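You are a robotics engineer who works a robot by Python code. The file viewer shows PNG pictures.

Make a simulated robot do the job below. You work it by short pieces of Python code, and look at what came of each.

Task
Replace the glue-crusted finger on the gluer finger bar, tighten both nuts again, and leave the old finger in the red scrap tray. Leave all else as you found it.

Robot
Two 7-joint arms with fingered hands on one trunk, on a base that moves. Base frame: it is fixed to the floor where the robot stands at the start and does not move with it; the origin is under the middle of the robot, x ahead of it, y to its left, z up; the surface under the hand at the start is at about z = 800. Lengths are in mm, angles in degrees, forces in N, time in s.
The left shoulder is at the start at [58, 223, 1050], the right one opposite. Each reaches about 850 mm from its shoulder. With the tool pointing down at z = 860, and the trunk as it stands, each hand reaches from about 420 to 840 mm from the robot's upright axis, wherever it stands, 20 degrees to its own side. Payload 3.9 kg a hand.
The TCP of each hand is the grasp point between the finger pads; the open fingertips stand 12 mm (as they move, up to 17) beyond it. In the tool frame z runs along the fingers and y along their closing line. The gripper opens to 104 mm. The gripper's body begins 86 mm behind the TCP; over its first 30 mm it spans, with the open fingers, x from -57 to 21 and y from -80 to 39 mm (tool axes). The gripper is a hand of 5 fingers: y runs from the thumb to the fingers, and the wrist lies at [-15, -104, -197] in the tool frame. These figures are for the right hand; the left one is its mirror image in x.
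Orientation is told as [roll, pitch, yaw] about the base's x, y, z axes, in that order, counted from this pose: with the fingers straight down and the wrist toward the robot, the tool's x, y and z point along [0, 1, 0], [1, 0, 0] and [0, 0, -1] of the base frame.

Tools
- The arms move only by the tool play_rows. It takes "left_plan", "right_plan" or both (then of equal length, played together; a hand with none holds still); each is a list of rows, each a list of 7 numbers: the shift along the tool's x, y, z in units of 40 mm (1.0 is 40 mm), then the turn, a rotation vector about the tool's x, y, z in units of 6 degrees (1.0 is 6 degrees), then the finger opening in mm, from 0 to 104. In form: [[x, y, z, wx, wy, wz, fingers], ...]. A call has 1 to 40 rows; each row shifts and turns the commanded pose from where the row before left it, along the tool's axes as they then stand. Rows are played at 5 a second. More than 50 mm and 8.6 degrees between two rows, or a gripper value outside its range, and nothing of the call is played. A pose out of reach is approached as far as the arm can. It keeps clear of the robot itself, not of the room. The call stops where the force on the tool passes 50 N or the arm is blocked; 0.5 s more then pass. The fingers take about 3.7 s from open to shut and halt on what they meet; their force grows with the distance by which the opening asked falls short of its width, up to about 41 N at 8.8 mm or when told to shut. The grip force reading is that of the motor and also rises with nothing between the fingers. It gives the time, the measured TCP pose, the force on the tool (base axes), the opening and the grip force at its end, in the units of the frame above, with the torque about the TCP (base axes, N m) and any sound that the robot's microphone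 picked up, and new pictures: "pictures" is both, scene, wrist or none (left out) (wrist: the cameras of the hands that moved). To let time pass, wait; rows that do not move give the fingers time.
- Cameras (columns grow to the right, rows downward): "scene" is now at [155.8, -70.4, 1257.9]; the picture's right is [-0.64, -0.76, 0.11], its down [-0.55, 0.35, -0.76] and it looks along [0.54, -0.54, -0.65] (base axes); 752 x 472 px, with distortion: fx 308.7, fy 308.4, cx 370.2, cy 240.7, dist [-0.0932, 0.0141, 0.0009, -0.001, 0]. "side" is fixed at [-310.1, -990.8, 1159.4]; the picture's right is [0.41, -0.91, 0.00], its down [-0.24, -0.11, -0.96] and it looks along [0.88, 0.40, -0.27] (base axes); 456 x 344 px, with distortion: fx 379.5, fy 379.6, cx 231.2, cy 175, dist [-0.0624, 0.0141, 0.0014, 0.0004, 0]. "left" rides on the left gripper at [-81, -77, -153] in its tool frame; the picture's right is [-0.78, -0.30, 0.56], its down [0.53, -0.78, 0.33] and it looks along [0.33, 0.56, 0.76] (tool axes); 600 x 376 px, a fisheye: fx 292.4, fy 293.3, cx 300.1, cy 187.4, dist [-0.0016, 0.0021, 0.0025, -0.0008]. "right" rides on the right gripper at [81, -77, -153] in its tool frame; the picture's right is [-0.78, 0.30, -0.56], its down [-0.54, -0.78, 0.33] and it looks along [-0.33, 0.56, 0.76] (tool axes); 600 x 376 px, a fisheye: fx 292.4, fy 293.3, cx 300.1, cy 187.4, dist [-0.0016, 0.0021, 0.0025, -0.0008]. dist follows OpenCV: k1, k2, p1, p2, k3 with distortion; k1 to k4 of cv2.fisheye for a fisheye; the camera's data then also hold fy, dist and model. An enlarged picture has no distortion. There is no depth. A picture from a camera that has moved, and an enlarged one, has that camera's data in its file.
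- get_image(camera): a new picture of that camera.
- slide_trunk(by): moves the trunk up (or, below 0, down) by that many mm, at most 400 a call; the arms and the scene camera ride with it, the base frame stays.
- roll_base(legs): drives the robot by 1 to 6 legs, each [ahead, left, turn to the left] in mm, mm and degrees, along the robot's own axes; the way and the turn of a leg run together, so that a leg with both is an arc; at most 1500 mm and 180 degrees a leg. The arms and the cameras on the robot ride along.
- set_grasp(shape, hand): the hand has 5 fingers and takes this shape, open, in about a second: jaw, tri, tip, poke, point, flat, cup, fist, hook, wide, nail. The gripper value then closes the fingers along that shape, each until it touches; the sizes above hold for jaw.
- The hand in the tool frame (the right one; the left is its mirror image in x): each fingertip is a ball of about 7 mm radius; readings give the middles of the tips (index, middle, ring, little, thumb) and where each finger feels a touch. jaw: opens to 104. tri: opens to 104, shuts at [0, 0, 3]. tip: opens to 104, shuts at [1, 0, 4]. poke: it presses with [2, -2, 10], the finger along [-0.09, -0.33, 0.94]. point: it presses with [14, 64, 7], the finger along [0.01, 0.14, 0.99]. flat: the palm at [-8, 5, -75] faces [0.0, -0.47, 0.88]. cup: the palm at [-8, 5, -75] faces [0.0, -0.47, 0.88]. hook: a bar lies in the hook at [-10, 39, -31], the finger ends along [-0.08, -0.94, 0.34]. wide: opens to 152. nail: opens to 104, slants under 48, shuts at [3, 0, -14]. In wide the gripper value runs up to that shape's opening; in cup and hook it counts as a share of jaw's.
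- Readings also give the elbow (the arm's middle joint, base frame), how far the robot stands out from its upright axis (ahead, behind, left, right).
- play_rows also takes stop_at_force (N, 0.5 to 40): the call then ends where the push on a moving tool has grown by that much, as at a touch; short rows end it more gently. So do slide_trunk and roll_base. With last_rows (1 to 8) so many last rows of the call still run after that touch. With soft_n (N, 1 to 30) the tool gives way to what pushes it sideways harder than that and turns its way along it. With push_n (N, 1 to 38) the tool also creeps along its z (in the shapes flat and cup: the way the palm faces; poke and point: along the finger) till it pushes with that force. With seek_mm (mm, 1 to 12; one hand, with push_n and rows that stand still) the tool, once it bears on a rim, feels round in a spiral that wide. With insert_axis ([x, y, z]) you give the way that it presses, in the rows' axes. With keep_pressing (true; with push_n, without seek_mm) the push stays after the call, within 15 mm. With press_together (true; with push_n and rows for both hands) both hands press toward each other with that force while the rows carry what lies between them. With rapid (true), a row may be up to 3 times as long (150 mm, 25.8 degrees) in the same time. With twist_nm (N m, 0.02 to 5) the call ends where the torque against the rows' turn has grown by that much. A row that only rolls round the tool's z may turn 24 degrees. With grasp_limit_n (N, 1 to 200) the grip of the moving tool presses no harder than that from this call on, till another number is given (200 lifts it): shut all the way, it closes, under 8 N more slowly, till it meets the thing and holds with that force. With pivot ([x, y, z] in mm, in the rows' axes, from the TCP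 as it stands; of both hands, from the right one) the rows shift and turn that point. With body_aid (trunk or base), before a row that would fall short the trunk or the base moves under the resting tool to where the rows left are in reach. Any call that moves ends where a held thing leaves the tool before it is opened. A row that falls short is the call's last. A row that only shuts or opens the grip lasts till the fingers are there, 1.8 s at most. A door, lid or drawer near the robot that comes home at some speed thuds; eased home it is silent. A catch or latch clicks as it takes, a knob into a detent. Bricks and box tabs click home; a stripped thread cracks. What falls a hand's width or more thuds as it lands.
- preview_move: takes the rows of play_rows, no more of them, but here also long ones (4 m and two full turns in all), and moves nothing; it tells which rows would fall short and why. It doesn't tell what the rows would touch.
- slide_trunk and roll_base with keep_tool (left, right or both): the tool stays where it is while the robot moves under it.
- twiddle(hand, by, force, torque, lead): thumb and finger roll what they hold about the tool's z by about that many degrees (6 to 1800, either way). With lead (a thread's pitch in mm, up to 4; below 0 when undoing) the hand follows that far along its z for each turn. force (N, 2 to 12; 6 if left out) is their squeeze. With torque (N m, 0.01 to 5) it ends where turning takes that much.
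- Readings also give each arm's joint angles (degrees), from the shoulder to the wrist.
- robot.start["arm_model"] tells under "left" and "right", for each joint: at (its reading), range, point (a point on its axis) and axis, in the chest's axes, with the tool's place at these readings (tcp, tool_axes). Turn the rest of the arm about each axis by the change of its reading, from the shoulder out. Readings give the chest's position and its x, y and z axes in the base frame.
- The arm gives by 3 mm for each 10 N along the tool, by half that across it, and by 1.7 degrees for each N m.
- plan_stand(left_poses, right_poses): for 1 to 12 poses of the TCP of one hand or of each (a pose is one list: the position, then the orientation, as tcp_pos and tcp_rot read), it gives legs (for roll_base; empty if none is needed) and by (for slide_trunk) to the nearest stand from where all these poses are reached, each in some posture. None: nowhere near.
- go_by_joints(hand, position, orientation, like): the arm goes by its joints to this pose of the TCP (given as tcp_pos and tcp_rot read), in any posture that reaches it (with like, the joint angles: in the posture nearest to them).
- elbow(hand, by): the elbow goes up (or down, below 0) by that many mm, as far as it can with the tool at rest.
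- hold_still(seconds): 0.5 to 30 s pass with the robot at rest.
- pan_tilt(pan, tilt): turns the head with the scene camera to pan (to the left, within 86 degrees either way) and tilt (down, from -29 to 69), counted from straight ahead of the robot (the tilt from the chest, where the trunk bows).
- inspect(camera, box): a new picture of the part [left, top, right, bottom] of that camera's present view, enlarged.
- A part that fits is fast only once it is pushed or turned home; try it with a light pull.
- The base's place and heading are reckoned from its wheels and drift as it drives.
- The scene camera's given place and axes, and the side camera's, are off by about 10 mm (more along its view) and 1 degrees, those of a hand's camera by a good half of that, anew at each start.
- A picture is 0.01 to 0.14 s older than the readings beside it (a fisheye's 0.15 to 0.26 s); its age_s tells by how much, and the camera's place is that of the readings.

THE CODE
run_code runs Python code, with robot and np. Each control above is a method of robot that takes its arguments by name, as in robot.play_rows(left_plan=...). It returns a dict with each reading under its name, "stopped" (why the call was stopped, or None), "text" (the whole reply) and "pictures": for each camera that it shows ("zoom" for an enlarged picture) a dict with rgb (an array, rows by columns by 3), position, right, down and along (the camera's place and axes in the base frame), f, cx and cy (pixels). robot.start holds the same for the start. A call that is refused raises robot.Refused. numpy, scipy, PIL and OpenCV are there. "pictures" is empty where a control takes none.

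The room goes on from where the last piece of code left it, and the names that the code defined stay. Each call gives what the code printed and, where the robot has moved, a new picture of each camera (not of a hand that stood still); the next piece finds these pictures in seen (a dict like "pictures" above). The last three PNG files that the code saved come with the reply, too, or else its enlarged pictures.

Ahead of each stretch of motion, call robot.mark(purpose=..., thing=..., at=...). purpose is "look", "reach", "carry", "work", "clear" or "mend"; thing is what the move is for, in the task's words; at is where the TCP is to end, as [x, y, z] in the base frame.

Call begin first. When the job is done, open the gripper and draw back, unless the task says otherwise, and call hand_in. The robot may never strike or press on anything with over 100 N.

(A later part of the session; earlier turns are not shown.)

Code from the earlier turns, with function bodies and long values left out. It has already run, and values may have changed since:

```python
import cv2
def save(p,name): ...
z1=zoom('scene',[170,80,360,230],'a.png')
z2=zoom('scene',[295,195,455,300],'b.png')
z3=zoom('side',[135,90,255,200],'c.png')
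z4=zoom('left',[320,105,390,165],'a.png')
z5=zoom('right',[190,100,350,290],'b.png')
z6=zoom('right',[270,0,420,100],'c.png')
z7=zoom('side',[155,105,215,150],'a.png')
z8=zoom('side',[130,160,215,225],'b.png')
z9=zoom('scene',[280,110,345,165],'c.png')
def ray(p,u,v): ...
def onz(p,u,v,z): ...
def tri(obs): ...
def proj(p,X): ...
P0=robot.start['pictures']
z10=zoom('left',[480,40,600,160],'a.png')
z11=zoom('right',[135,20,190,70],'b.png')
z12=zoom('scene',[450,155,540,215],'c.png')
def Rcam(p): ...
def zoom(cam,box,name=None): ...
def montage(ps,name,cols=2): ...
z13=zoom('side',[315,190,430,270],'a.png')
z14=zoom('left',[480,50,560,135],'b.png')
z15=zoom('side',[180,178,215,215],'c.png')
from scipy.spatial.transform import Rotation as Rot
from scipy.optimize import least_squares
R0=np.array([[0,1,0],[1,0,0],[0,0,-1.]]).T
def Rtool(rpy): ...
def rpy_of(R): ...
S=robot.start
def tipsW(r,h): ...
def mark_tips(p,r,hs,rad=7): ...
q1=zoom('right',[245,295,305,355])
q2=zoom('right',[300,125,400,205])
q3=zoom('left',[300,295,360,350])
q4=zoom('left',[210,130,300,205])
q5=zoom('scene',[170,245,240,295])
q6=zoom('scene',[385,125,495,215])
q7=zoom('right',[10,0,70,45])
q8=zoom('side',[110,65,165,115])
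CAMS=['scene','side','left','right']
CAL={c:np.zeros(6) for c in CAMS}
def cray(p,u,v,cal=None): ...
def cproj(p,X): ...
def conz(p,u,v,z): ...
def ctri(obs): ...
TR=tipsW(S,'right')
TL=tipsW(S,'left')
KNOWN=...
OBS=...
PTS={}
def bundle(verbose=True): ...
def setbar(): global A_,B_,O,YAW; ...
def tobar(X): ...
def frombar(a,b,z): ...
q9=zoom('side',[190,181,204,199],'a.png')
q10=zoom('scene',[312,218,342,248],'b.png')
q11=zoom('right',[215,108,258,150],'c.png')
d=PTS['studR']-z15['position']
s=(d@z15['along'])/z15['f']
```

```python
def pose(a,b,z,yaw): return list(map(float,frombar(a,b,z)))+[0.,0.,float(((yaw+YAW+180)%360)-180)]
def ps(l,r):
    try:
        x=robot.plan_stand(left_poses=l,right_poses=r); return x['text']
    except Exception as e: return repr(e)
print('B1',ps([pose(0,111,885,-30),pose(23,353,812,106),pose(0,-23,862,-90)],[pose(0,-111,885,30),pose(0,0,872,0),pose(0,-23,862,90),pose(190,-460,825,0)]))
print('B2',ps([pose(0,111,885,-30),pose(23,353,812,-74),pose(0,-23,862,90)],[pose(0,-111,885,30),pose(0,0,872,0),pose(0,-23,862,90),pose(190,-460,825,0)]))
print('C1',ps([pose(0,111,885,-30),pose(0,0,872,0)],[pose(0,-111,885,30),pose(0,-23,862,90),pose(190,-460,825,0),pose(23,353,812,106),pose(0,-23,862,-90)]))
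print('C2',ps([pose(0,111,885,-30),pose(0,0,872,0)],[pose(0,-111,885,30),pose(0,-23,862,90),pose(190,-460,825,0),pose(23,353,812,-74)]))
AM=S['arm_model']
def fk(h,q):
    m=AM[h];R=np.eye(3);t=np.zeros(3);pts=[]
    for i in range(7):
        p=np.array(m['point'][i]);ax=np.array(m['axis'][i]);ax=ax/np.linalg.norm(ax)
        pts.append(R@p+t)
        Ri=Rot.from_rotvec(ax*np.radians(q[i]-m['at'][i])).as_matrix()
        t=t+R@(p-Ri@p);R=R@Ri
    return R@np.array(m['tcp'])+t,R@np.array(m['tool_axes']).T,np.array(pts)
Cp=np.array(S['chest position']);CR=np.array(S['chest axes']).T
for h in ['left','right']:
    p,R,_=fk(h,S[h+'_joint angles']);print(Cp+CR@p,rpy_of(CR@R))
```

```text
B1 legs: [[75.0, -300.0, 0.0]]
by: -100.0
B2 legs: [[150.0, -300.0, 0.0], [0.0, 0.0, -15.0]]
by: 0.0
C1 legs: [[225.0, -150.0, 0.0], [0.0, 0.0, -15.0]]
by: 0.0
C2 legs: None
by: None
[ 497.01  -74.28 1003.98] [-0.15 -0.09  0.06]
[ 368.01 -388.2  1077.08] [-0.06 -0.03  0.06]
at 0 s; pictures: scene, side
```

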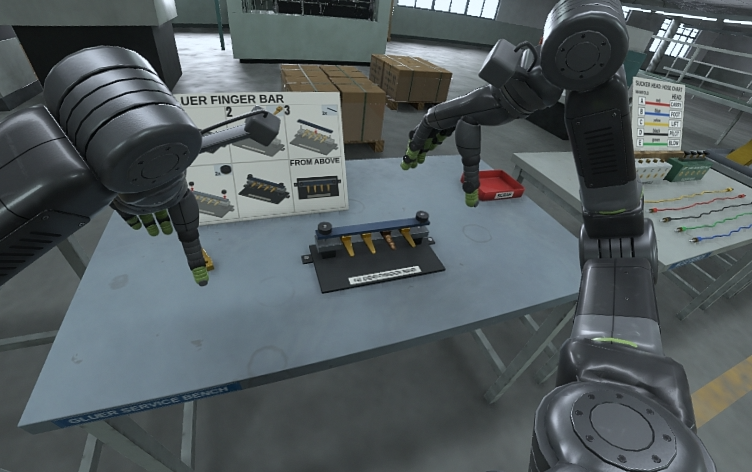

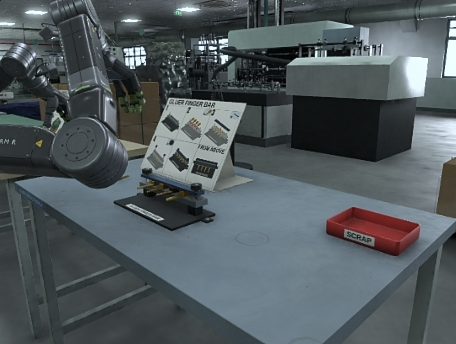

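```python
import time
def rotm(ax,a):
    K=np.array([[0,-ax[2],ax[1]],[ax[2],0,-ax[0]],[-ax[1],ax[0],0]]);return np.eye(3)+np.sin(a)*K+(1-np.cos(a))*K@K
MM={h:dict(P=np.array(AM[h]['point']),A=np.array(AM[h]['axis'])/np.linalg.norm(AM[h]['axis'],axis=1)[:,None],at=np.array(AM[h]['at']),rg=np.array(AM[h]['range']),tcp=np.array(AM[h]['tcp']),T=np.array(AM[h]['tool_axes']).T) for h in AM}
def fkj(h,q):
    m=MM[h];R=np.eye(3);t=np.zeros(3);pts=np.zeros((7,3));axs=np.zeros((7,3))
    for i in range(7):
        p=m['P'][i];pts[i]=R@p+t;axs[i]=R@m['A'][i]
        Ri=rotm(m['A'][i],np.radians(q[i]-m['at'][i]));t=t+R@(p-Ri@p);R=R@Ri
    p=R@m['tcp']+t
    J=np.vstack([np.cross(axs,p-pts).T/300,axs.T])
    return p,R@m['T'],J,pts
def ik(h,q,p,R,it=40):
    q=np.array(q,float);rg=MM[h]['rg']
    for k in range(it):
        pp,RR,J,pts=fkj(h,q)
        e=np.concatenate([(p-pp)/300,Rot.from_matrix(R@RR.T).as_rotvec()])
        n=np.linalg.norm(e)
        if n>0.4:e*=0.4/n
        Ji=J.T@np.linalg.inv(J@J.T+1e-3*np.eye(6))
        g=np.exp(-(q-rg[:,0])/15)-np.exp(-(rg[:,1]-q)/15)
        dq=Ji@e+((np.eye(7)-Ji@J)@g*0.3 if k<it-5 else 0)
        q=np.clip(q+np.degrees(dq),rg[:,0],rg[:,1])
    pp,RR,J,pts=fkj(h,q)
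    err=np.linalg.norm(p-pp)+300*np.linalg.norm(Rot.from_matrix(R@RR.T).as_rotvec())
    return q,err,np.min(np.minimum(q-rg[:,0],rg[:,1]-q)),pts[3]
def evalstand(a,b,hd,dz,seqs,verbose=False):
    Rz=Rot.from_euler('z',hd+YAW,degrees=True).as_matrix()
    cp=frombar(a,b,0)+Rz@np.array([19,-3,1056+dz]);cr=Rz@CR;out=[]
    for h,seq in seqs:
        q=np.array(S[h+'_joint angles']);ms=[]
        for s in seq:
            P=pose(*s);q,err,mg,el=ik(h,q,cr.T@(np.array(P[:3])-cp),cr.T@Rtool(P[3:]))
            ms.append(round(mg if err<3 else -err))
            if verbose: print(h,s,q.round(0),round(err,1),round(mg),'elbow',tobar(cp+cr@el).round(0))
        out.append(ms)
    return out
seqs=[('left',[(0,111,885,-30),(23,353,812,40),(23,353,812,106),(0,100,920,0),(0,-23,862,-90)]),
('left',[(0,111,885,-30),(23,353,812,-74),(0,100,920,0),(0,-23,862,90)]),
('right',[(0,-111,885,30),(0,0,872,0),(0,-23,862,90),(180,-450,830,-10)])]
t=time.time()
for a in [-620,-560]:
  for b in [-60,20]:
    for hd in [0,20]:
      for dz in [0,100]:
        print(a,b,hd,dz,evalstand(a,b,hd,dz,seqs))
print(time.time()-t)
```

```text
-620 -60 0 0 [[48, 39, 15, 43, 40], [48, -23, 37, 6], [43, 27, 29, -746]]
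-620 -60 0 100 [[57, 48, 21, 45, 38], [57, -73, 42, 6], [47, 26, 27, -134]]
-620 -60 20 0 [[33, 39, -156, 30, -56], [33, -157, 30, -290], [37, 28, 49, 43]]
-620 -60 20 100 [[33, 34, -438, 30, -132], [33, -808, -15, -328], [40, 27, 55, 35]]
-620 20 0 0 [[48, 34, 13, 42, 28], [48, 32, 39, -67], [42, 35, 39, -809]]
-620 20 0 100 [[55, 41, 16, 44, 26], [55, 19, 40, -112], [48, 37, 38, -1824]]
-620 20 20 0 [[24, 34, -109, -810, -110], [24, -160, -930, -327], [37, 27, 45, 15]]
-620 20 20 100 [[24, 30, -265, 20, -178], [24, -435, 20, -289], [38, 27, 50, -17]]
-560 -60 0 0 [[40, 36, 15, 37, 47], [40, 30, 36, 11], [40, 31, 39, 41]]
-560 -60 0 100 [[41, 44, 17, 36, 49], [41, 36, 36, 13], [44, 31, 38, 33]]
-560 -60 20 0 [[42, 41, 17, 38, 14], [42, -66, 38, -210], [25, 27, 51, 60]]
-560 -60 20 100 [[42, 48, -17, 38, 12], [42, -164, 38, -237], [26, 23, 53, 62]]
-560 20 0 0 [[42, 30, 15, 40, 38], [42, 38, 35, 1], [40, 32, 47, 19]]
-560 20 0 100 [[43, 36, 17, 40, 38], [43, 46, 38, 0], [42, 31, 49, -22]]
-560 20 20 0 [[33, 37, 13, 27, 1], [33, 16, 27, -396], [24, 24, 47, 54]]
-560 20 20 100 [[33, 42, -6, -1179, -1060], [33, -13, -155, -428], [25, 22, 49, 48]]
2.2925965785980225
at 0 s; pictures: none, as the robot has not moved
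```

```python
for z in [100,200,300]:
    print(z,conz(P0['left'],480,343,z),conz(P0['right'],80,300,z),conz(P0['right'],50,255,z),conz(P0['right'],83,335,z))
print('legs',tobar(conz(P0['scene'],492,400,0)),tobar(conz(P0['scene'],186,465,0)))
print('robot in bar frame',tobar([0,0,0]))
_=zoom('scene',[0,280,600,472],'a.png');_=zoom('right',[0,180,200,376],'b.png');_=zoom('side',[0,160,300,344],'c.png')
evalstand(-575,-60,0,0,[seqs[0],seqs[2]],True)
evalstand(-590,-70,8,0,[seqs[0],seqs[2]],True)
evalstand(-570,-60,0,60,[seqs[0],seqs[2]],True)
```

```text
100 [243.72 -92.04 100.  ] [ 188.3  -178.18  100.  ] [262.21  -3.75 100.  ] [  82.08 -239.61  100.  ]
200 [260.44 -98.14 200.  ] [ 197.58 -190.39  200.  ] [264.87 -31.57 200.  ] [ 100.86 -246.33  200.  ]
300 [ 277.15 -104.24  300.  ] [ 206.85 -202.6   300.  ] [267.52 -59.39 300.  ] [ 119.64 -253.04  300.  ]
legs [-198.63 -565.64    0.  ] [-94.8  621.62   0.  ]
robot in bar frame [-644.59  216.73    0.  ]
left (0, 111, 885, -30) [ 90.  48. -71. 100.  72. -68.  22.] 0.0 44 elbow [-286.  392. 1018.]
left (23, 353, 812, 40) [ 87.  59. -79.  90.  48. -78.  74.] 0.0 37 elbow [-337.  434. 1012.]
left (23, 353, 812, 106) [ 107.   36. -113.   61.   76. -100.  129.] 0.0 15 elbow [-244.  340. 1076.]
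left (0, 100, 920, 0) [114.  42. -97. 104.  68. -73.  65.] 0.0 40 elbow [-270.  369. 1111.]
left (0, -23, 862, -90) [ 96.  25. -82.  70. 112. -69. -49.] 0.0 46 elbow [-212.  280. 1034.]
right (0, -111, 885, 30) [ 90.  30. -70.  97.  62. -74.  34.] 0.0 41 elbow [-228. -431. 1005.]
right (0, 0, 872, 0) [104.   7. -92.  84.  58. -82.  80.] 0.0 30 elbow [-191. -305. 1073.]
right (0, -23, 862, 90) [ 96.  14. -82.  64. 109. -67. -44.] 0.0 37 elbow [-196. -344. 1034.]
right (180, -450, 830, -10) [ 96.  31. -86.  33.  78. -53.  15.] 0.0 31 elbow [-228. -437. 1034.]
left (0, 111, 885, -30) [ 93.  35. -73.  87.  75. -66.  14.] 0.0 49 elbow [-312.  365. 1021.]
left (23, 353, 812, 40) [ 90.  44. -81.  77.  49. -75.  69.] 0.0 40 elbow [-350.  404. 1011.]
left (23, 353, 812, 106) [  99.   18. -101.   37.   66. -100.  116.] 0.0 15 elbow [-262.  284. 1043.]
left (0, 100, 920, 0) [110.  30. -93.  92.  68. -71.  58.] 0.0 44 elbow [-301.  346. 1103.]
left (0, -23, 862, -90) [ 96.   9. -80.  52. 112. -75. -59.] 0.0 32 elbow [-246.  234. 1033.]
right (0, -111, 885, 30) [ 87.  39. -67. 100.  61. -76.  36.] 0.0 39 elbow [-216. -435.  998.]
right (0, 0, 872, 0) [104.  16. -92.  88.  57. -84.  82.] 0.0 31 elbow [-176. -309. 1071.]
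right (0, -23, 862, 90) [ 96.  24. -82.  69. 108. -66. -41.] 0.0 47 elbow [-183. -356. 1035.]
right (180, -450, 830, -10) [ 96.  45. -86.  43.  75. -54.  21.] 0.0 41 elbow [-228. -463. 1034.]
left (0, 111, 885, -30) [ 84.  49. -73. 101.  67. -62.  23.] 0.0 43 elbow [-290.  396. 1051.]
left (23, 353, 812, 40) [ 77.  58. -76.  89.  42. -74.  77.] 0.0 41 elbow [-337.  431. 1041.]
left (23, 353, 812, 106) [  96.   37. -105.   60.   68.  -98.  131.] 0.0 17 elbow [-239.  342. 1089.]
left (0, 100, 920, 0) [106.  43. -96. 106.  59. -71.  69.] 0.0 38 elbow [-263.  373. 1134.]
left (0, -23, 862, -90) [ 91.  25. -84.  71. 110. -64. -51.] 0.0 48 elbow [-211.  283. 1066.]
right (0, -111, 885, 30) [ 80.  30. -68.  98.  54. -72.  34.] 0.0 43 elbow [-234. -431. 1018.]
right (0, 0, 872, 0) [ 93.   7. -89.  85.  47. -82.  80.] 0.0 30 elbow [-188. -306. 1073.]
right (0, -23, 862, 90) [ 91.  15. -84.  65. 107. -62. -46.] 0.0 38 elbow [-194. -346. 1063.]
right (180, -450, 830, -10) [ 90.  31. -86.  33.  77. -47.  16.] 0.0 31 elbow [-226. -436. 1065.]
at 0 s; pictures: a.png, b.png, c.png
```

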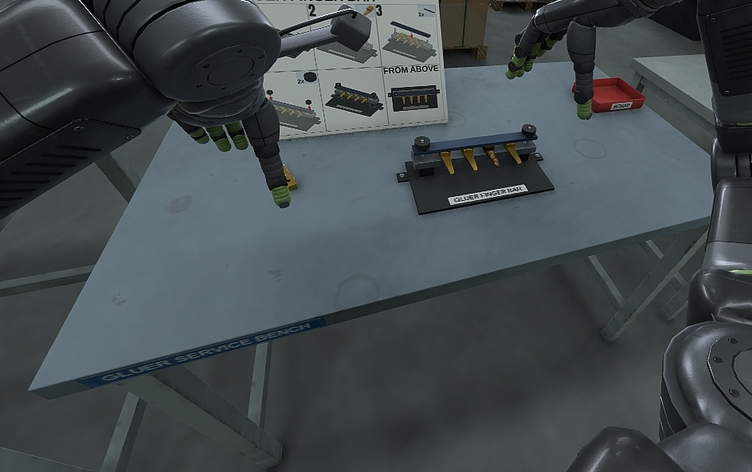

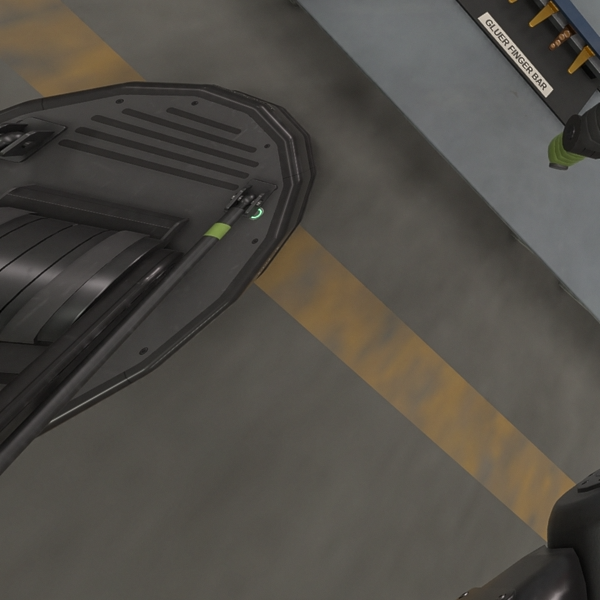

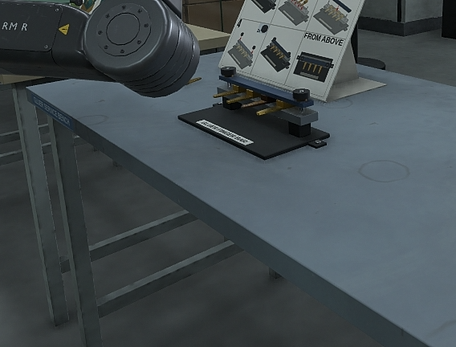

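```python
robot.mark(purpose='reach',thing='gluer finger bar',at=[411,-509,1003])
r=robot.roll_base(legs=[[5,-287,-18]])
print(r['text'])
robot.mark(purpose='look',thing='gluer finger bar',at=list(r['left_tcp_pos']))
r=robot.pan_tilt(pan=3,tilt=33)
print(r['text'])
```

```text
time_s: 2.7
left_tcp_pos: [408.7, -517.1, 1001.7]
left_tcp_rot: [0.1, 0.1, -18.0]
left_wrist_force: [0.3, -0.5, -0.3]
left_torque: [0.04, -0.03, 0.01]
left_grip_width: 103.7
left_grip_force: 0.0
left_shape: jaw
left_fingertips: [[-5.8, 58.3, 2.6], [11.0, 58.4, 4.1], [27.8, 60.4, -0.3], [42.9, 57.8, -19.9], [0.2, -59.3, 1.7]]
left_joint angles: [102.6, 2.0, -65.7, 93.0, 54.7, -110.7, 76.9]
left_elbow: [392.3, -202.9, 1075.5]
right_tcp_pos: [189.3, -776.2, 1074.5]
right_tcp_rot: [0.2, 0.2, -17.9]
right_wrist_force: [0.0, -0.1, -0.8]
right_torque: [0.03, 0.02, 0.0]
right_grip_width: 103.7
right_grip_force: 0.0
right_shape: jaw
right_fingertips: [[5.9, 58.3, 3.0], [-11.0, 58.7, 3.7], [-28.6, 59.7, -0.2], [-42.8, 57.0, -18.3], [0.3, -59.0, 1.0]]
right_joint angles: [75.4, 76.6, -10.1, 119.2, 88.9, -112.5, 33.5]
right_elbow: [-79.7, -844.8, 1035.9]
trunk travel left (down, up): [-175.0, 217.0]
robot x, y, heading: [-40.7, -287.7, -18.0]
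stands out: [574.0, 424.0, 284.0, 618.0]
chest position: [-22.4, -299.0, 1055.8]
chest axes: [[0.9376, -0.304, -0.1686], [0.3089, 0.9511, 0.0029], [0.1595, -0.0548, 0.9857]]
head pan, tilt: [-40.3, 33.1]
time_s: 4.2
left_tcp_pos: [408.0, -516.2, 1001.8]
left_tcp_rot: [0.0, 0.1, -18.0]
left_wrist_force: [0.0, 0.7, -0.2]
left_torque: [-0.01, 0.03, -0.01]
left_grip_width: 103.7
left_grip_force: 0.0
left_shape: jaw
left_fingertips: [[-5.8, 58.3, 2.6], [11.0, 58.4, 4.1], [27.8, 60.4, -0.3], [42.9, 57.8, -19.9], [0.2, -59.3, 1.7]]
left_joint angles: [102.6, 2.1, -65.6, 93.1, 54.7, -110.7, 76.9]
left_elbow: [392.3, -202.9, 1075.5]
right_tcp_pos: [190.5, -775.2, 1075.5]
right_tcp_rot: [0.0, 0.1, -17.8]
right_wrist_force: [-0.4, -0.2, 0.6]
right_torque: [0.0, -0.04, -0.01]
right_grip_width: 103.7
right_grip_force: 0.0
right_shape: jaw
right_fingertips: [[5.9, 58.3, 3.0], [-11.0, 58.7, 3.7], [-28.6, 59.7, -0.2], [-42.8, 57.0, -18.3], [0.3, -59.0, 1.0]]
right_joint angles: [75.5, 76.6, -10.2, 119.3, 88.8, -112.5, 33.5]
right_elbow: [-75.3, -846.4, 1035.9]
trunk travel left (down, up): [-175.0, 217.0]
robot x, y, heading: [-40.7, -287.7, -18.0]
stands out: [574.0, 424.0, 285.0, 617.0]
chest position: [-23.2, -298.3, 1057.1]
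chest axes: [[0.9376, -0.3039, -0.1687], [0.3087, 0.9512, 0.0022], [0.1598, -0.0542, 0.9857]]
head pan, tilt: [3.0, 33.1]
at 4 s; pictures: scene, right, left, side
```

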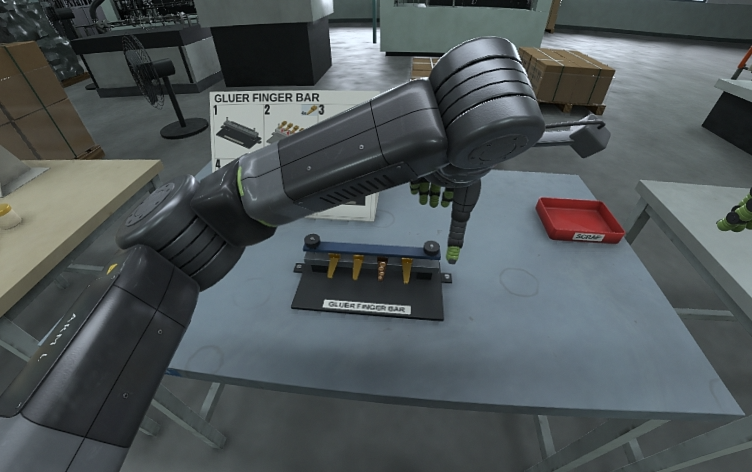

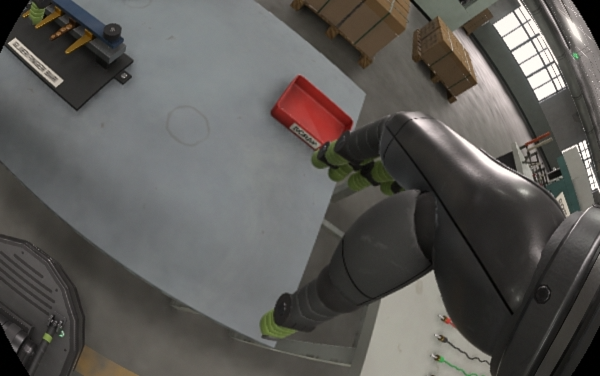

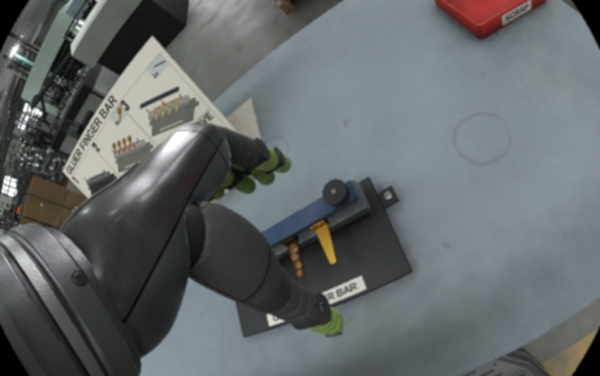

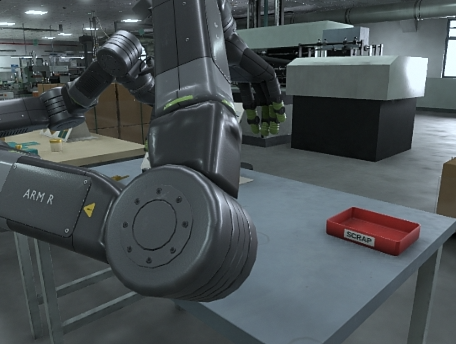

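```python
LAST=r
def zoomat(cam,X,half,name=None):
    full=robot.get_image(camera=cam)['pictures'][cam]; full['cam']=cam; full['Rm']=Rcam(full)
    u,v=cproj(full,X); H,W=full['rgb'].shape[:2]
    hx,hy=(half,half) if np.isscalar(half) else half
    return zoom(cam,[max(0,u-hx),max(0,v-hy),min(W,u+hx),min(H,v+hy)],name)
def overlay(p,pts):
    a=p['rgb'].copy()
    for X in pts:
        u,v=cproj(p,X)
        if 0<=u<a.shape[1] and 0<=v<a.shape[0]: cv2.circle(a,(int(round(u*16)),int(round(v*16))),24,(255,0,0),-1,cv2.LINE_AA,4)
    return {'rgb':a}
y1=zoom('scene',[288,225,378,285]);y2=zoom('scene',[380,228,470,288])
y3=zoom('left',[305,160,410,265]);y4=zoom('right',[85,15,150,90])
montage([y1,y2],'a.png',1);montage([y3,y4],'b.png',2)
for p in [y1,y2,y3,y4]: print({n:cproj(p,PTS[n]).round(0).tolist() for n in ['studL','boltL','stripFL','barFL','studR','boltR','stripFR','barFR']})
print(cproj(y2,tipsW(r,'left')[4]))
```

```text
{'studL': [205.0, 107.0], 'boltL': [104.0, 324.0], 'stripFL': [130.0, 187.0], 'barFL': [146.0, 268.0], 'studR': [1141.0, 165.0], 'boltR': [1263.0, 406.0], 'stripFR': [1212.0, 257.0], 'barFR': [1199.0, 341.0]}
{'studL': [-516.0, 84.0], 'boltL': [-617.0, 299.0], 'stripFL': [-591.0, 163.0], 'barFL': [-575.0, 244.0], 'studR': [416.0, 141.0], 'boltR': [539.0, 381.0], 'stripFR': [488.0, 232.0], 'barFR': [475.0, 317.0]}
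{'studL': [-567.0, 613.0], 'boltL': [-436.0, 687.0], 'stripFL': [-557.0, 689.0], 'barFL': [-482.0, 707.0], 'studR': [148.0, 191.0], 'boltR': [447.0, 211.0], 'stripFR': [277.0, 219.0], 'barFR': [328.0, 273.0]}
{'studL': [-799.0, -665.0], 'boltL': [-757.0, -371.0], 'stripFL': [-923.0, -641.0], 'barFL': [-855.0, -491.0], 'studR': [270.0, 165.0], 'boltR': [421.0, 485.0], 'stripFR': [309.0, 286.0], 'barFR': [296.0, 358.0]}
[588.87 236.6 ]
at 4 s; pictures: a.png, b.png
```

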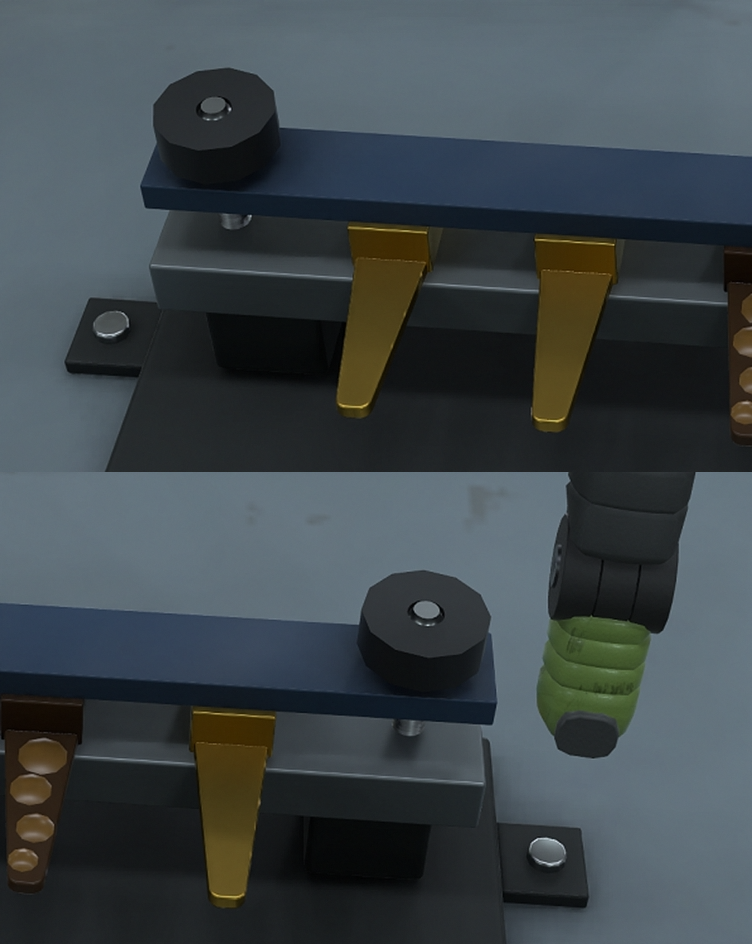

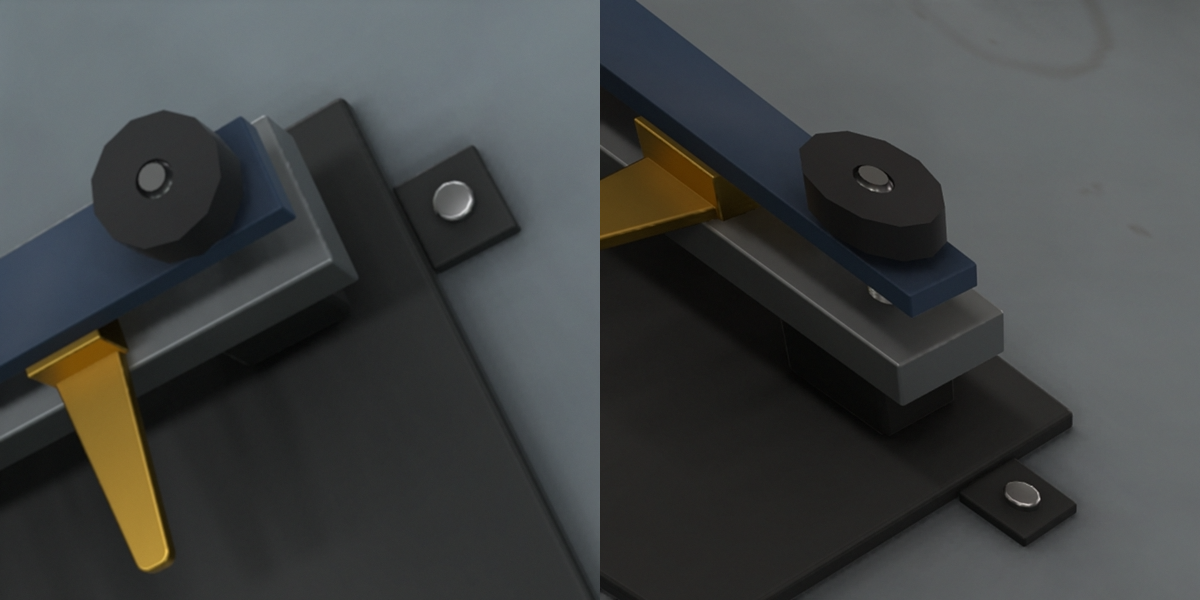

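```python
for p in [z1,z2,z3,z4,z5,z6,z7,z8,z9,z10,z11,z12,z13,z14,z15,q1,q2,q3,q4,q5,q6,q7,q8,q9,q10,q11]+list(P0.values()): p['old']=True
ODO=np.zeros(3)
def odoT(x):
    R=rotm(np.array([0,0,1.]),np.radians(x[2]));c=np.array([520,-430,0.]);return R,c-R@c+np.array([x[0],x[1],0])
def isold(p): return p.get('old') or p['cam']=='side'
def cray(p,u,v):
    o,d=ray(p,u,v); c=CAL[p['cam']]; Rm=p['Rm']
    o,d=o+Rm@c[:3], Rm@Rot.from_rotvec(np.radians(c[3:])).as_matrix()@Rm.T@d
    if isold(p):
        R,t=odoT(ODO);o=R@o+t;d=R@d
    return o,d
_cp=cproj
def cproj(p,X,_cp=_cp):
    X=np.array(X,float)
    if isold(p):
        R,t=odoT(ODO);X=R.T@(X-t)
    return _cp(p,X)
def bundle(verbose=True):
    global ODO
    names=list(OBS);pre=[]
    for i,n in enumerate(names):
        for p,u,v in OBS[n]:
            o,d=ray(p,u,v); pre.append((i,np.zeros(3),CAMS.index(p['cam']),o,d,p['Rm'],0.4,bool(isold(p))))
    for p,u,v,X in KNOWN:
        o,d=ray(p,u,v); pre.append((-1,X,CAMS.index(p['cam']),o,d,p['Rm'],1.0,bool(isold(p) and not p.get('old'))))
    I,K,CI,Oo,D,RM,SG,OL=[np.array(x) for x in zip(*pre)]
    Dc=np.einsum('nji,nj->ni',RM,D)
    x0=np.concatenate([np.concatenate([CAL[c] for c in CAMS]),ODO]+[ctri(OBS[n])[0] for n in names])
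    def g(x):
        C=x[:24].reshape(4,6);X=x[27:].reshape(-1,3);R,t=odoT(x[24:27])
        dR=Rot.from_rotvec(np.radians(C[:,3:])).as_matrix()
        oo=Oo+np.einsum('nij,nj->ni',RM,C[CI,:3]);dd=np.einsum('nij,njk,nk->ni',RM,dR[CI],Dc)
        oo[OL]=oo[OL]@R.T+t;dd[OL]=dd[OL]@R.T
        w=np.where((I>=0)[:,None],X[I],K)-oo;L=(w*dd).sum(1)
        return w-L[:,None]*dd,L
    def f(x):
        e,L=g(x);C=x[:24].reshape(4,6)
        return np.concatenate([(e/np.hypot(SG,L*0.0015)[:,None]).ravel(),(C/(np.array([1,1,.6,.6])[:,None]*np.array([8,8,12,.8,.8,.8]))).ravel(),x[24:27]/[8,8,1]])
    s=least_squares(f,x0,loss='soft_l1')
    for i,c in enumerate(CAMS): CAL[c]=s.x[6*i:6*i+6]
    ODO=s.x[24:27]
    for i,n in enumerate(names): PTS[n]=s.x[27+3*i:30+3*i]
    setbar()
    e=np.linalg.norm(g(s.x)[0],axis=1)
    for c in CAMS: print(c,CAL[c])
    print('odo',ODO,'O',O,'yaw',YAW)
    for i,n in enumerate(names):
        if verbose is True or n in verbose: print(n,PTS[n],tobar(PTS[n]),e[I==i].round(1))
    if verbose is True: print(e[I<0].round(1))
OBS['studL']+=[(y1,213,105)];OBS['boltL']+=[(y1,111,323)];OBS['stripFL']+=[(y1,142,185)];OBS['barFL']+=[(y1,151,266)]
OBS['studR']+=[(y2,426,137),(y3,151,177),(y4,274,175)];OBS['boltR']+=[(y2,547,379),(y3,453,200),(y4,422,493)]
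OBS['stripFR']+=[(y2,495,230),(y3,279,208),(y4,311,293)];OBS['barFR']+=[(y2,484,310),(y3,332,261),(y4,300,366)]
KNOWN.append((y2,588,228,tipsW(r,'left')[4]))
bundle()
```

```text
scene [ -3.85  -7.02 -25.     0.18  -0.54   0.19]
side [0.76 0.57 0.39 0.2  0.13 0.42]
left [-1.04  3.22 -2.13 -0.44  0.23  0.52]
right [-4.39  8.8  10.39  0.15 -0.22  0.36]
odo [ 0.37 -1.85  0.08] O [ 524.31 -435.97    0.  ] yaw -20.814231818832397
studL [ 563.87 -331.91  889.84] [  0.   111.32 889.84] [0.2 0.2 0.1 0.1 0.1]
studR [ 484.75 -540.03  889.04] [   0.   -111.32  889.04] [0.3 0.3 0.3 0.3 0.9 1.3]
boltL [ 578.56 -294.56  808.74] [  0.46 151.46 808.74] [0.3 0.2 0.4 0.1 0.3]
boltR [ 470.32 -577.24  807.91] [  -0.27 -151.23  807.91] [0.6 0.1 0.4 0.2 0.8 1.7]
hole [ 673.07 -114.64  816.01] [ 24.87 353.22 816.01] [0.4 0.5 0.4]
nf_c1 [ 658.23 -123.27  816.42] [ 14.07 339.88 816.42] [0.4 0.6 0.1]
nf_c2 [ 686.05 -125.27  815.15] [ 40.78 347.9  815.15] [0.3 0.5 0.3]
nf_c3 [ 688.04 -105.63  814.63] [ 35.66 366.96 814.63] [0.2 0.4]
nf_c4 [ 660.31 -103.93  815.9 ] [  9.14 358.7  815.9 ] [0.2 0.3]
nf_tip [ 735.69 -119.12  804.38] [ 84.99 371.29 804.38] [0.4 0.6]
cardBR [ 687.17 -476.99  812.23] [166.81  19.53 812.23] [1.2 0.6 0.2 0.3 0.2]
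cardMR [ 746.56 -499.3   926.21] [230.25  19.78 926.21] [1.1 0.7 0.2]
cardTR [ 814.61 -529.02 1034.82] [ 304.42   16.18 1034.82] [0.6 0.3]
trayTL [ 490.51 -904.61  828.23] [ 134.93 -450.06  828.23] [0.1 0.1]
trayTR [ 465.53 -969.55  827.75] [ 134.66 -519.64  827.75] [0.2 0.1]
stripFL [ 559.49 -311.16  872.39] [-11.47 129.17 872.39] [0.5 0.3 0.3]
barFL [ 554.07 -309.5   850.28] [-17.12 128.79 850.28] [0.4 0.2 0.1]
stripFR [ 467.5  -552.25  872.06] [ -11.79 -128.88  872.06] [0.4 0.3 0.3 0.6 0.9]
barFR [ 461.97 -550.15  849.73] [ -17.7  -128.88  849.73] [0.1 0.2 0.5 0.4 1.2]
[0.4 0.3 0.1 1.1 1.3 1.4 0.5 0.5 0.5 1.6 0.2 0.7 0.5 0.8 3.7 1.3 1.6 1.9 0.4 0.7 0.9 1.4 1. ]
at 4 s; pictures: none, as the robot has not moved
```

```python
from scipy.spatial.transform import Slerp
def cur(h): return np.array(LAST[h+'_tcp_pos'],float),Rtool(LAST[h+'_tcp_rot'])
def Rb(yaw): return Rtool([0,0,yaw+YAW])
GRIP={'left':104.,'right':104.}
def dense(h,wps,blend=25):
    p,R=cur(h);g=GRIP[h];Ps=[p];Rs=[R];Gs=[g]
    for (p2,R2,g2) in wps:
        R2=R if R2 is None else R2; g2=g if g2 is None else g2; p2=np.array(p2,float)
        rv=Rot.from_matrix(R.T@R2).as_rotvec()
        n=max(1,int(np.ceil(max(np.linalg.norm(p2-p),np.degrees(np.linalg.norm(rv))*5))))
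        for k in range(1,n+1):
            s=k/n;Ps.append(p+(p2-p)*s);Rs.append(R@Rot.from_rotvec(rv*s).as_matrix());Gs.append(g+(g2-g)*s)
        p,R,g=p2,R2,g2
    Ps=np.array(Ps);Q=Ps.copy();N=len(Ps)
    for i in range(N):
        w=min(blend,i,N-1-i);Q[i]=Ps[i-w:i+w+1].mean(0)
    return Q,Rs,Gs
def mkrows(D,n,ease=True):
    Q,Rs,Gs=D;N=len(Q)-1
    w=np.ones(n)
    if ease and n>=4: w[0]=0.5;w[-1]=0.35;w[-2]=0.7
    s=np.concatenate([[0],np.cumsum(w)/w.sum()])*N;rows=[];pp=Q[0];RR=Rs[0]
    for x in s[1:]:
        i=min(int(x),N-1);f=x-i
        p=Q[i]*(1-f)+Q[i+1]*f;R=Rs[i]@Rot.from_rotvec(Rot.from_matrix(Rs[i].T@Rs[i+1]).as_rotvec()*f).as_matrix();g=Gs[i]*(1-f)+Gs[i+1]*f
        rows.append([*map(float,RR.T@(p-pp)/40),*map(float,np.degrees(Rot.from_matrix(RR.T@R).as_rotvec())/6),float(np.clip(g,0,104))]);pp,RR=p,R
    return rows
def plan(left=None,right=None,step=38,blend=25):
    D={h:dense(h,w,blend) for h,w in [('left',left),('right',right)] if w}
    n=int(np.ceil(max(len(d[0])-1 for d in D.values())/step))
    if n>=3: n=int(np.ceil(max(len(d[0])-1 for d in D.values())/step+1.45))
    return {h+'_plan':mkrows(D[h],n) for h in D}
def show(r,hs=('left','right')):
    print('t',r['time_s'],'stopped:',r['stopped'])
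    for h in hs:
        rot=np.array(r[h+'_tcp_rot'])-[0,0,YAW]
        print(h,'bar',tobar(r[h+'_tcp_pos']),'rot',rot,'F',r[h+'_wrist_force'],'T',r[h+'_torque'],'w',r[h+'_grip_width'],'gf',r[h+'_grip_force'])
        print('   tips',r[h+'_fingertips'],'q',r[h+'_joint angles'])
    for l in r['text'].split('\n'):
        if l.split(':')[0] not in S: print('  >',l)
def upd(r,hs=('left','right')):
    global LAST
    LAST=r;show(r,hs);return r
def play(pl,**kw):
    r=robot.play_rows(**pl,**kw)
    for k in pl: GRIP[k[:-5]]=pl[k][-1][6]
    return upd(r,[k[:-5] for k in pl])
robot.mark(purpose='reach',thing='both nuts',at=list(map(float,frombar(0,111.3,889))))
upd(robot.set_grasp(shape='tip',hand='left'),['left'])
upd(robot.set_grasp(shape='tip',hand='right'),['right'])
pl=plan(left=[(frombar(-10,100,960),Rb(-45),60),(frombar(0,111.3,920),Rb(-45),48)],right=[(frombar(-10,-130,965),Rb(45),60),(frombar(0,-111.3,920),Rb(45),48)])
print(len(pl['left_plan']));print(robot.preview_move(**pl)['text'])
```

```text
t 5.1 stopped: None
left bar [ -80.34 -116.26 1001.8 ] rot [0.1  0.1  3.01] F [1.3, -0.6, -0.8] T [0.02, 0.0, -0.02] w 98.9 gf 0.0
   tips [[0.1, 57.3, 2.2], [8.5, -3.6, -43.0], [25.0, -7.6, -51.1], [36.1, -9.1, -56.3], [0.2, -59.3, 1.7]] q [102.6, 2.1, -65.6, 93.1, 54.7, -110.7, 76.9]
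t 6.0 stopped: None
right bar [-191.61 -435.65 1075.6 ] rot [0.1  0.1  2.91] F [0.7, -0.1, -0.2] T [0.01, 0.04, 0.0] w 98.9 gf 0.1
   tips [[-0.2, 58.3, 3.4], [-9.9, -4.0, -42.2], [-24.1, -7.3, -52.0], [-35.5, -8.9, -56.6], [0.3, -59.0, 1.0]] q [75.5, 76.6, -10.2, 119.3, 88.8, -112.5, 33.6]
13
every row is in reach
left fingertips at the last pose, as now bent (base frame): [[588.0, -384.0, 919.0], [570.0, -323.0, 968.0], [584.0, -314.0, 976.0], [594.0, -308.0, 982.0], [539.0, -276.0, 919.0]]
right fingertips at the last pose, as now bent (base frame): [[537.0, -516.0, 918.0], [484.0, -549.0, 964.0], [488.0, -565.0, 973.0], [491.0, -576.0, 977.0], [430.0, -563.0, 919.0]]
at 6 s; pictures: scene, right, left, side
```

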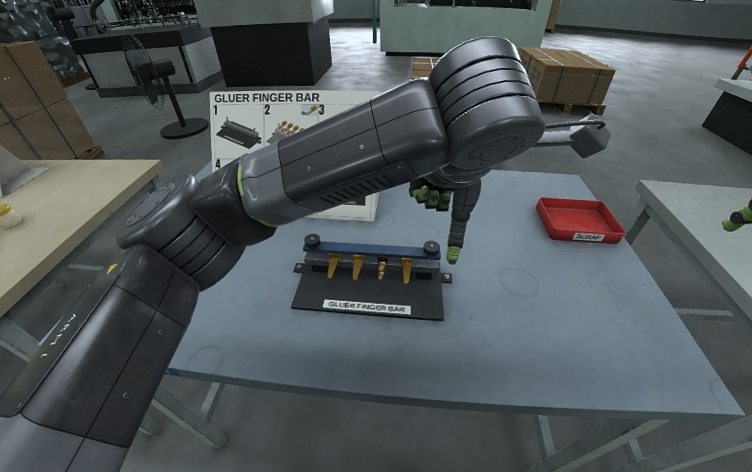

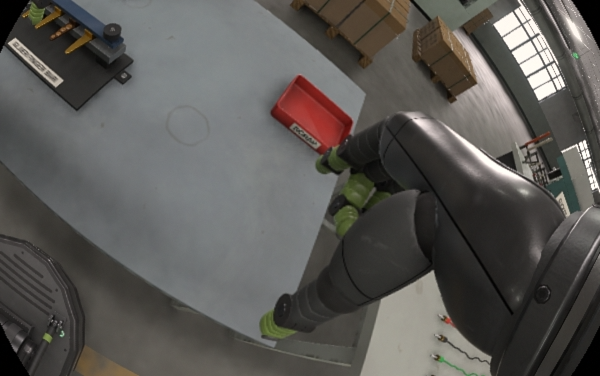

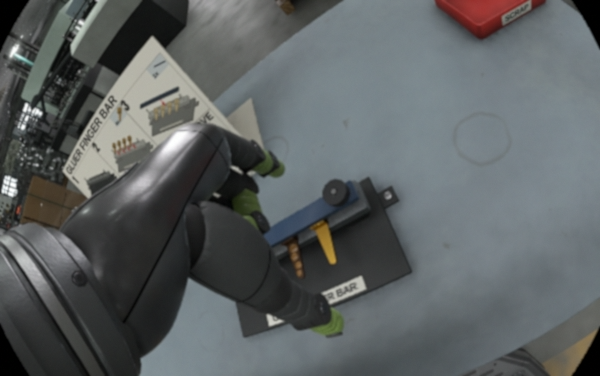

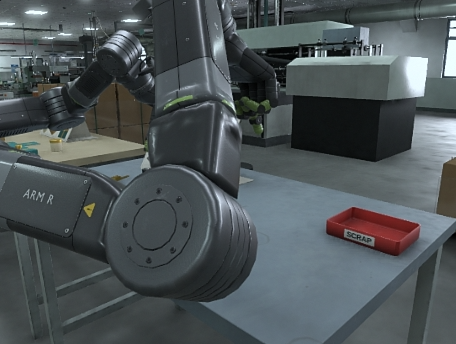

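```python
r=play(pl)
a1=zoomat('left',PTS['studL']+[0,0,8],55);a2=zoomat('right',PTS['studR']+[0,0,8],55)
a3=zoomat('scene',PTS['studL']+[0,0,10],(40,28));a4=zoomat('scene',PTS['studR']+[0,0,10],(40,28))
a5=zoomat('side',frombar(0,0,890),(45,34),'c.png')
def ov(p,pts=(),hs=('left','right'),rad=7):
    a=overlay(p,pts)['rgb']
    for h in hs:
        for t in tipsW(LAST,h)[[0,4]]:
            d=t-p['position']; d/=np.linalg.norm(d)
            if d@p['along']<0.2: continue
            e1=np.cross(d,[0,0,1.]);e1/=np.linalg.norm(e1);e2=np.cross(d,e1)
            q=np.array([cproj(p,t+rad*(np.cos(k)*e1+np.sin(k)*e2)) for k in np.linspace(0,2*np.pi,30)])
            cv2.polylines(a,[np.round(q*16).astype(np.int32)],True,(255,0,0),1,cv2.LINE_AA,4)
    return {'rgb':a}
montage([ov(a1),ov(a2)],'a.png');montage([ov(a3),ov(a4)],'b.png',1)
for p in [a1,a2,a3,a4]: print({n:cproj(p,PTS[n]).round(0).tolist() for n in ['studL','boltL','studR','boltR']})
```

```text
t 9.9 stopped: None
left bar [ -0.18 113.3  922.3 ] rot [  0.1    0.1  -44.59] F [0.0, 0.3, 0.6] T [-0.01, 0.02, 0.02] w 57.5 gf 11.0
   tips [[0.4, 40.4, 3.2], [9.3, -3.5, -46.6], [24.8, -7.0, -55.4], [35.5, -8.1, -62.0], [-0.4, -31.1, 2.9]] q [88.2, 40.1, -59.3, 90.2, 81.4, -76.0, -1.6]
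right bar [   1.42 -111.82  920.6 ] rot [-0.2   0.   45.01] F [0.2, 0.5, 0.5] T [-0.03, 0.0, -0.04] w 47.4 gf 0.1
   tips [[-0.4, 31.6, 4.5], [-8.7, -4.6, -46.3], [-25.8, -7.7, -54.4], [-37.1, -8.0, -61.4], [0.7, -33.0, 3.2]] q [82.0, 28.3, -50.9, 94.0, 65.7, -84.2, 11.8]
  > left joints allow a turn about the tool's z of: [90.0, -180.0]
  > right joints allow a turn about the tool's z of: [160.0, -100.0]
{'studL': [318.0, 294.0], 'boltL': [463.0, 585.0], 'studR': [757.0, -997.0], 'boltR': [913.0, -831.0]}
{'studL': [-194.0, -1065.0], 'boltL': [-354.0, -871.0], 'studR': [276.0, 297.0], 'boltR': [113.0, 612.0]}
{'studL': [387.0, 270.0], 'boltL': [276.0, 502.0], 'studR': [1391.0, 332.0], 'boltR': [1520.0, 591.0]}
{'studL': [-637.0, 211.0], 'boltL': [-748.0, 443.0], 'studR': [366.0, 273.0], 'boltR': [495.0, 532.0]}
at 10 s; pictures: scene, right, left, side, c.png, a.png, b.png
```

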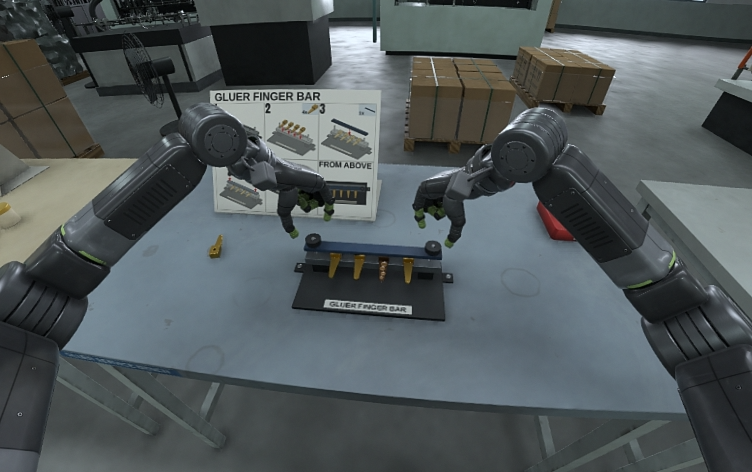

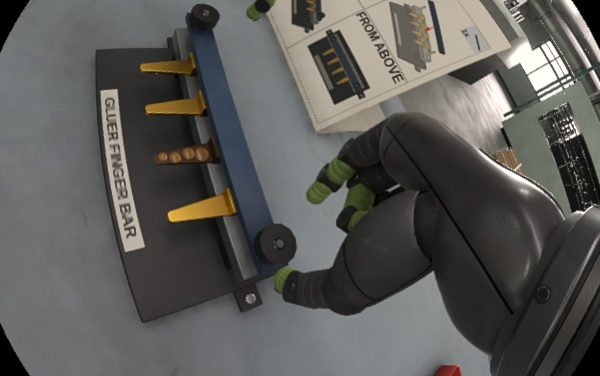

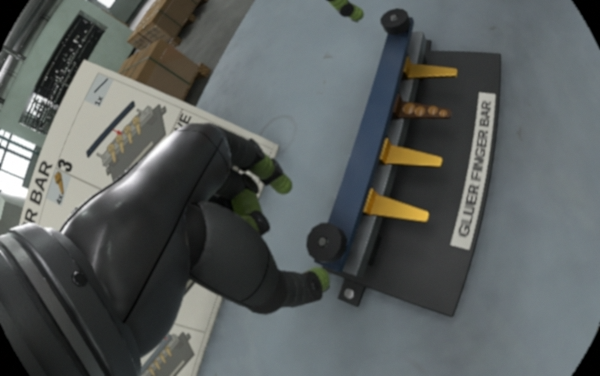

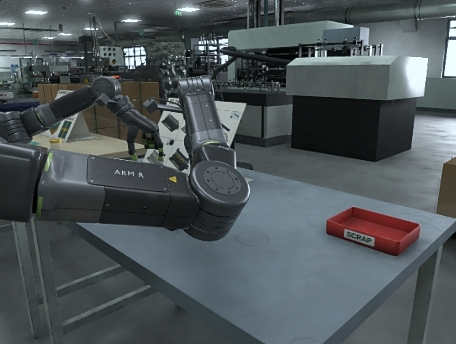

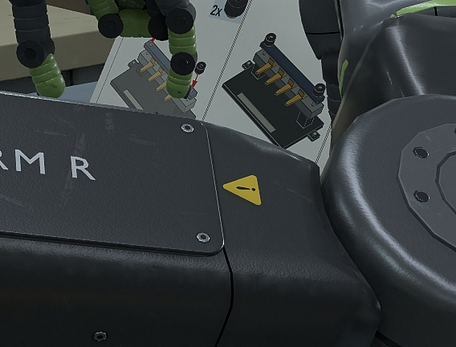

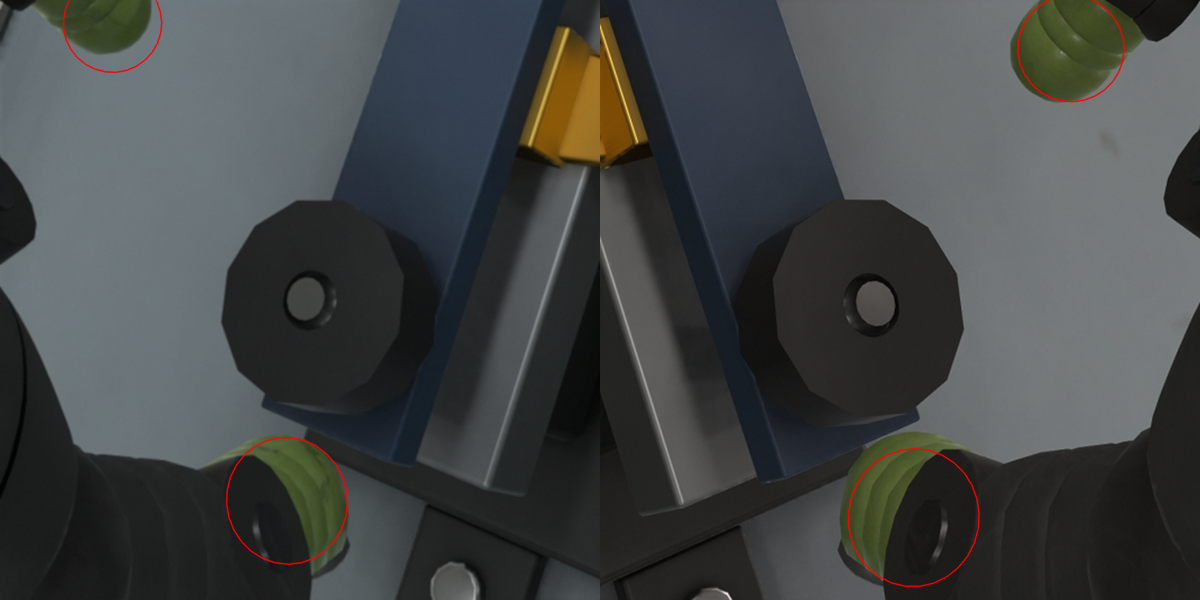

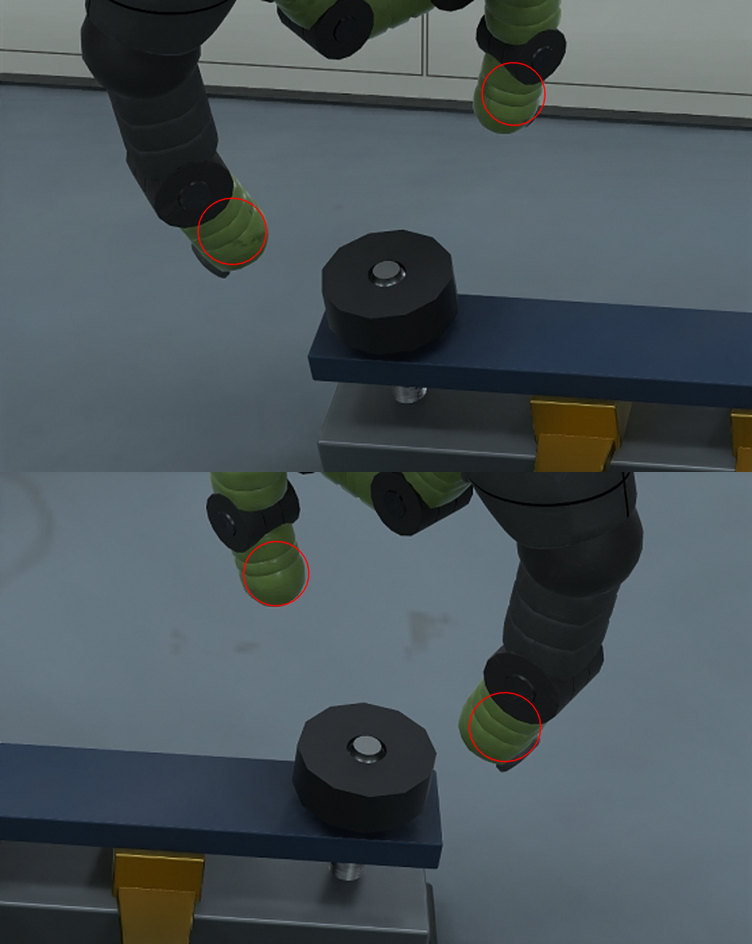

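```python
print(LAST['text'])
a6=zoomat('left',PTS['studR'],25);a7=zoomat('right',PTS['studL'],25);a8=zoomat('left',PTS['boltL'],25);a9=zoomat('right',PTS['boltR'],25)
montage([a6,a7,a8,a9],'a.png')
a10=zoomat('scene',PTS['hole']+[15,0,-5],(25,18),'b.png')
print(cproj(a6,PTS['studR']),cproj(a7,PTS['studL']),cproj(a8,PTS['boltL']),cproj(a9,PTS['boltR']))
print({n:cproj(a10,PTS[n]).round(0).tolist() for n in ['hole','nf_c1','nf_c2','nf_c3','nf_c4','nf_tip']})
```

```text
time_s: 9.9
left_tcp_pos: [564.4, -330.0, 922.3]
left_tcp_rot: [0.1, 0.1, -65.4]
left_wrist_force: [0.0, 0.3, 0.6]
left_torque: [-0.01, 0.02, 0.02]
left_grip_width: 57.5
left_grip_force: 11.0
left_shape: tip
left_fingertips: [[0.4, 40.4, 3.2], [9.3, -3.5, -46.6], [24.8, -7.0, -55.4], [35.5, -8.1, -62.0], [-0.4, -31.1, 2.9]]
left_joint angles: [88.2, 40.1, -59.3, 90.2, 81.4, -76.0, -1.6]
left_elbow: [390.1, 13.3, 1005.1]
right_tcp_pos: [485.9, -541.0, 920.6]
right_tcp_rot: [-0.2, 0.0, 24.2]
right_wrist_force: [0.2, 0.5, 0.5]
right_torque: [-0.03, 0.0, -0.04]
right_grip_width: 47.4
right_grip_force: 0.1
right_shape: tip
right_fingertips: [[-0.4, 31.6, 4.5], [-8.7, -4.6, -46.3], [-25.8, -7.7, -54.4], [-37.1, -8.0, -61.4], [0.7, -33.0, 3.2]]
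right_joint angles: [82.0, 28.3, -50.9, 94.0, 65.7, -84.2, 11.8]
right_elbow: [173.0, -743.1, 973.9]
left joints allow a turn about the tool's z of: [90.0, -180.0]
right joints allow a turn about the tool's z of: [160.0, -100.0]
trunk travel left (down, up): [-175.0, 217.0]
robot x, y, heading: [-40.7, -287.7, -18.0]
stands out: [650.0, 423.0, 501.0, 444.0]
chest position: [-19.8, -296.0, 1056.4]
chest axes: [[0.9372, -0.3042, -0.1707], [0.3087, 0.9512, -0.0003], [0.1625, -0.0524, 0.9853]]
head pan, tilt: [3.0, 33.1]
[279.84 285.77] [309.86 235.94] [289.42 285.8 ] [310.66 288.12]
{'hole': [359.0, 274.0], 'nf_c1': [403.0, 322.0], 'nf_c2': [434.0, 216.0], 'nf_c3': [317.0, 232.0], 'nf_c4': [283.0, 338.0], 'nf_tip': [447.0, 86.0]}
at 10 s; pictures: a.png, b.png
```

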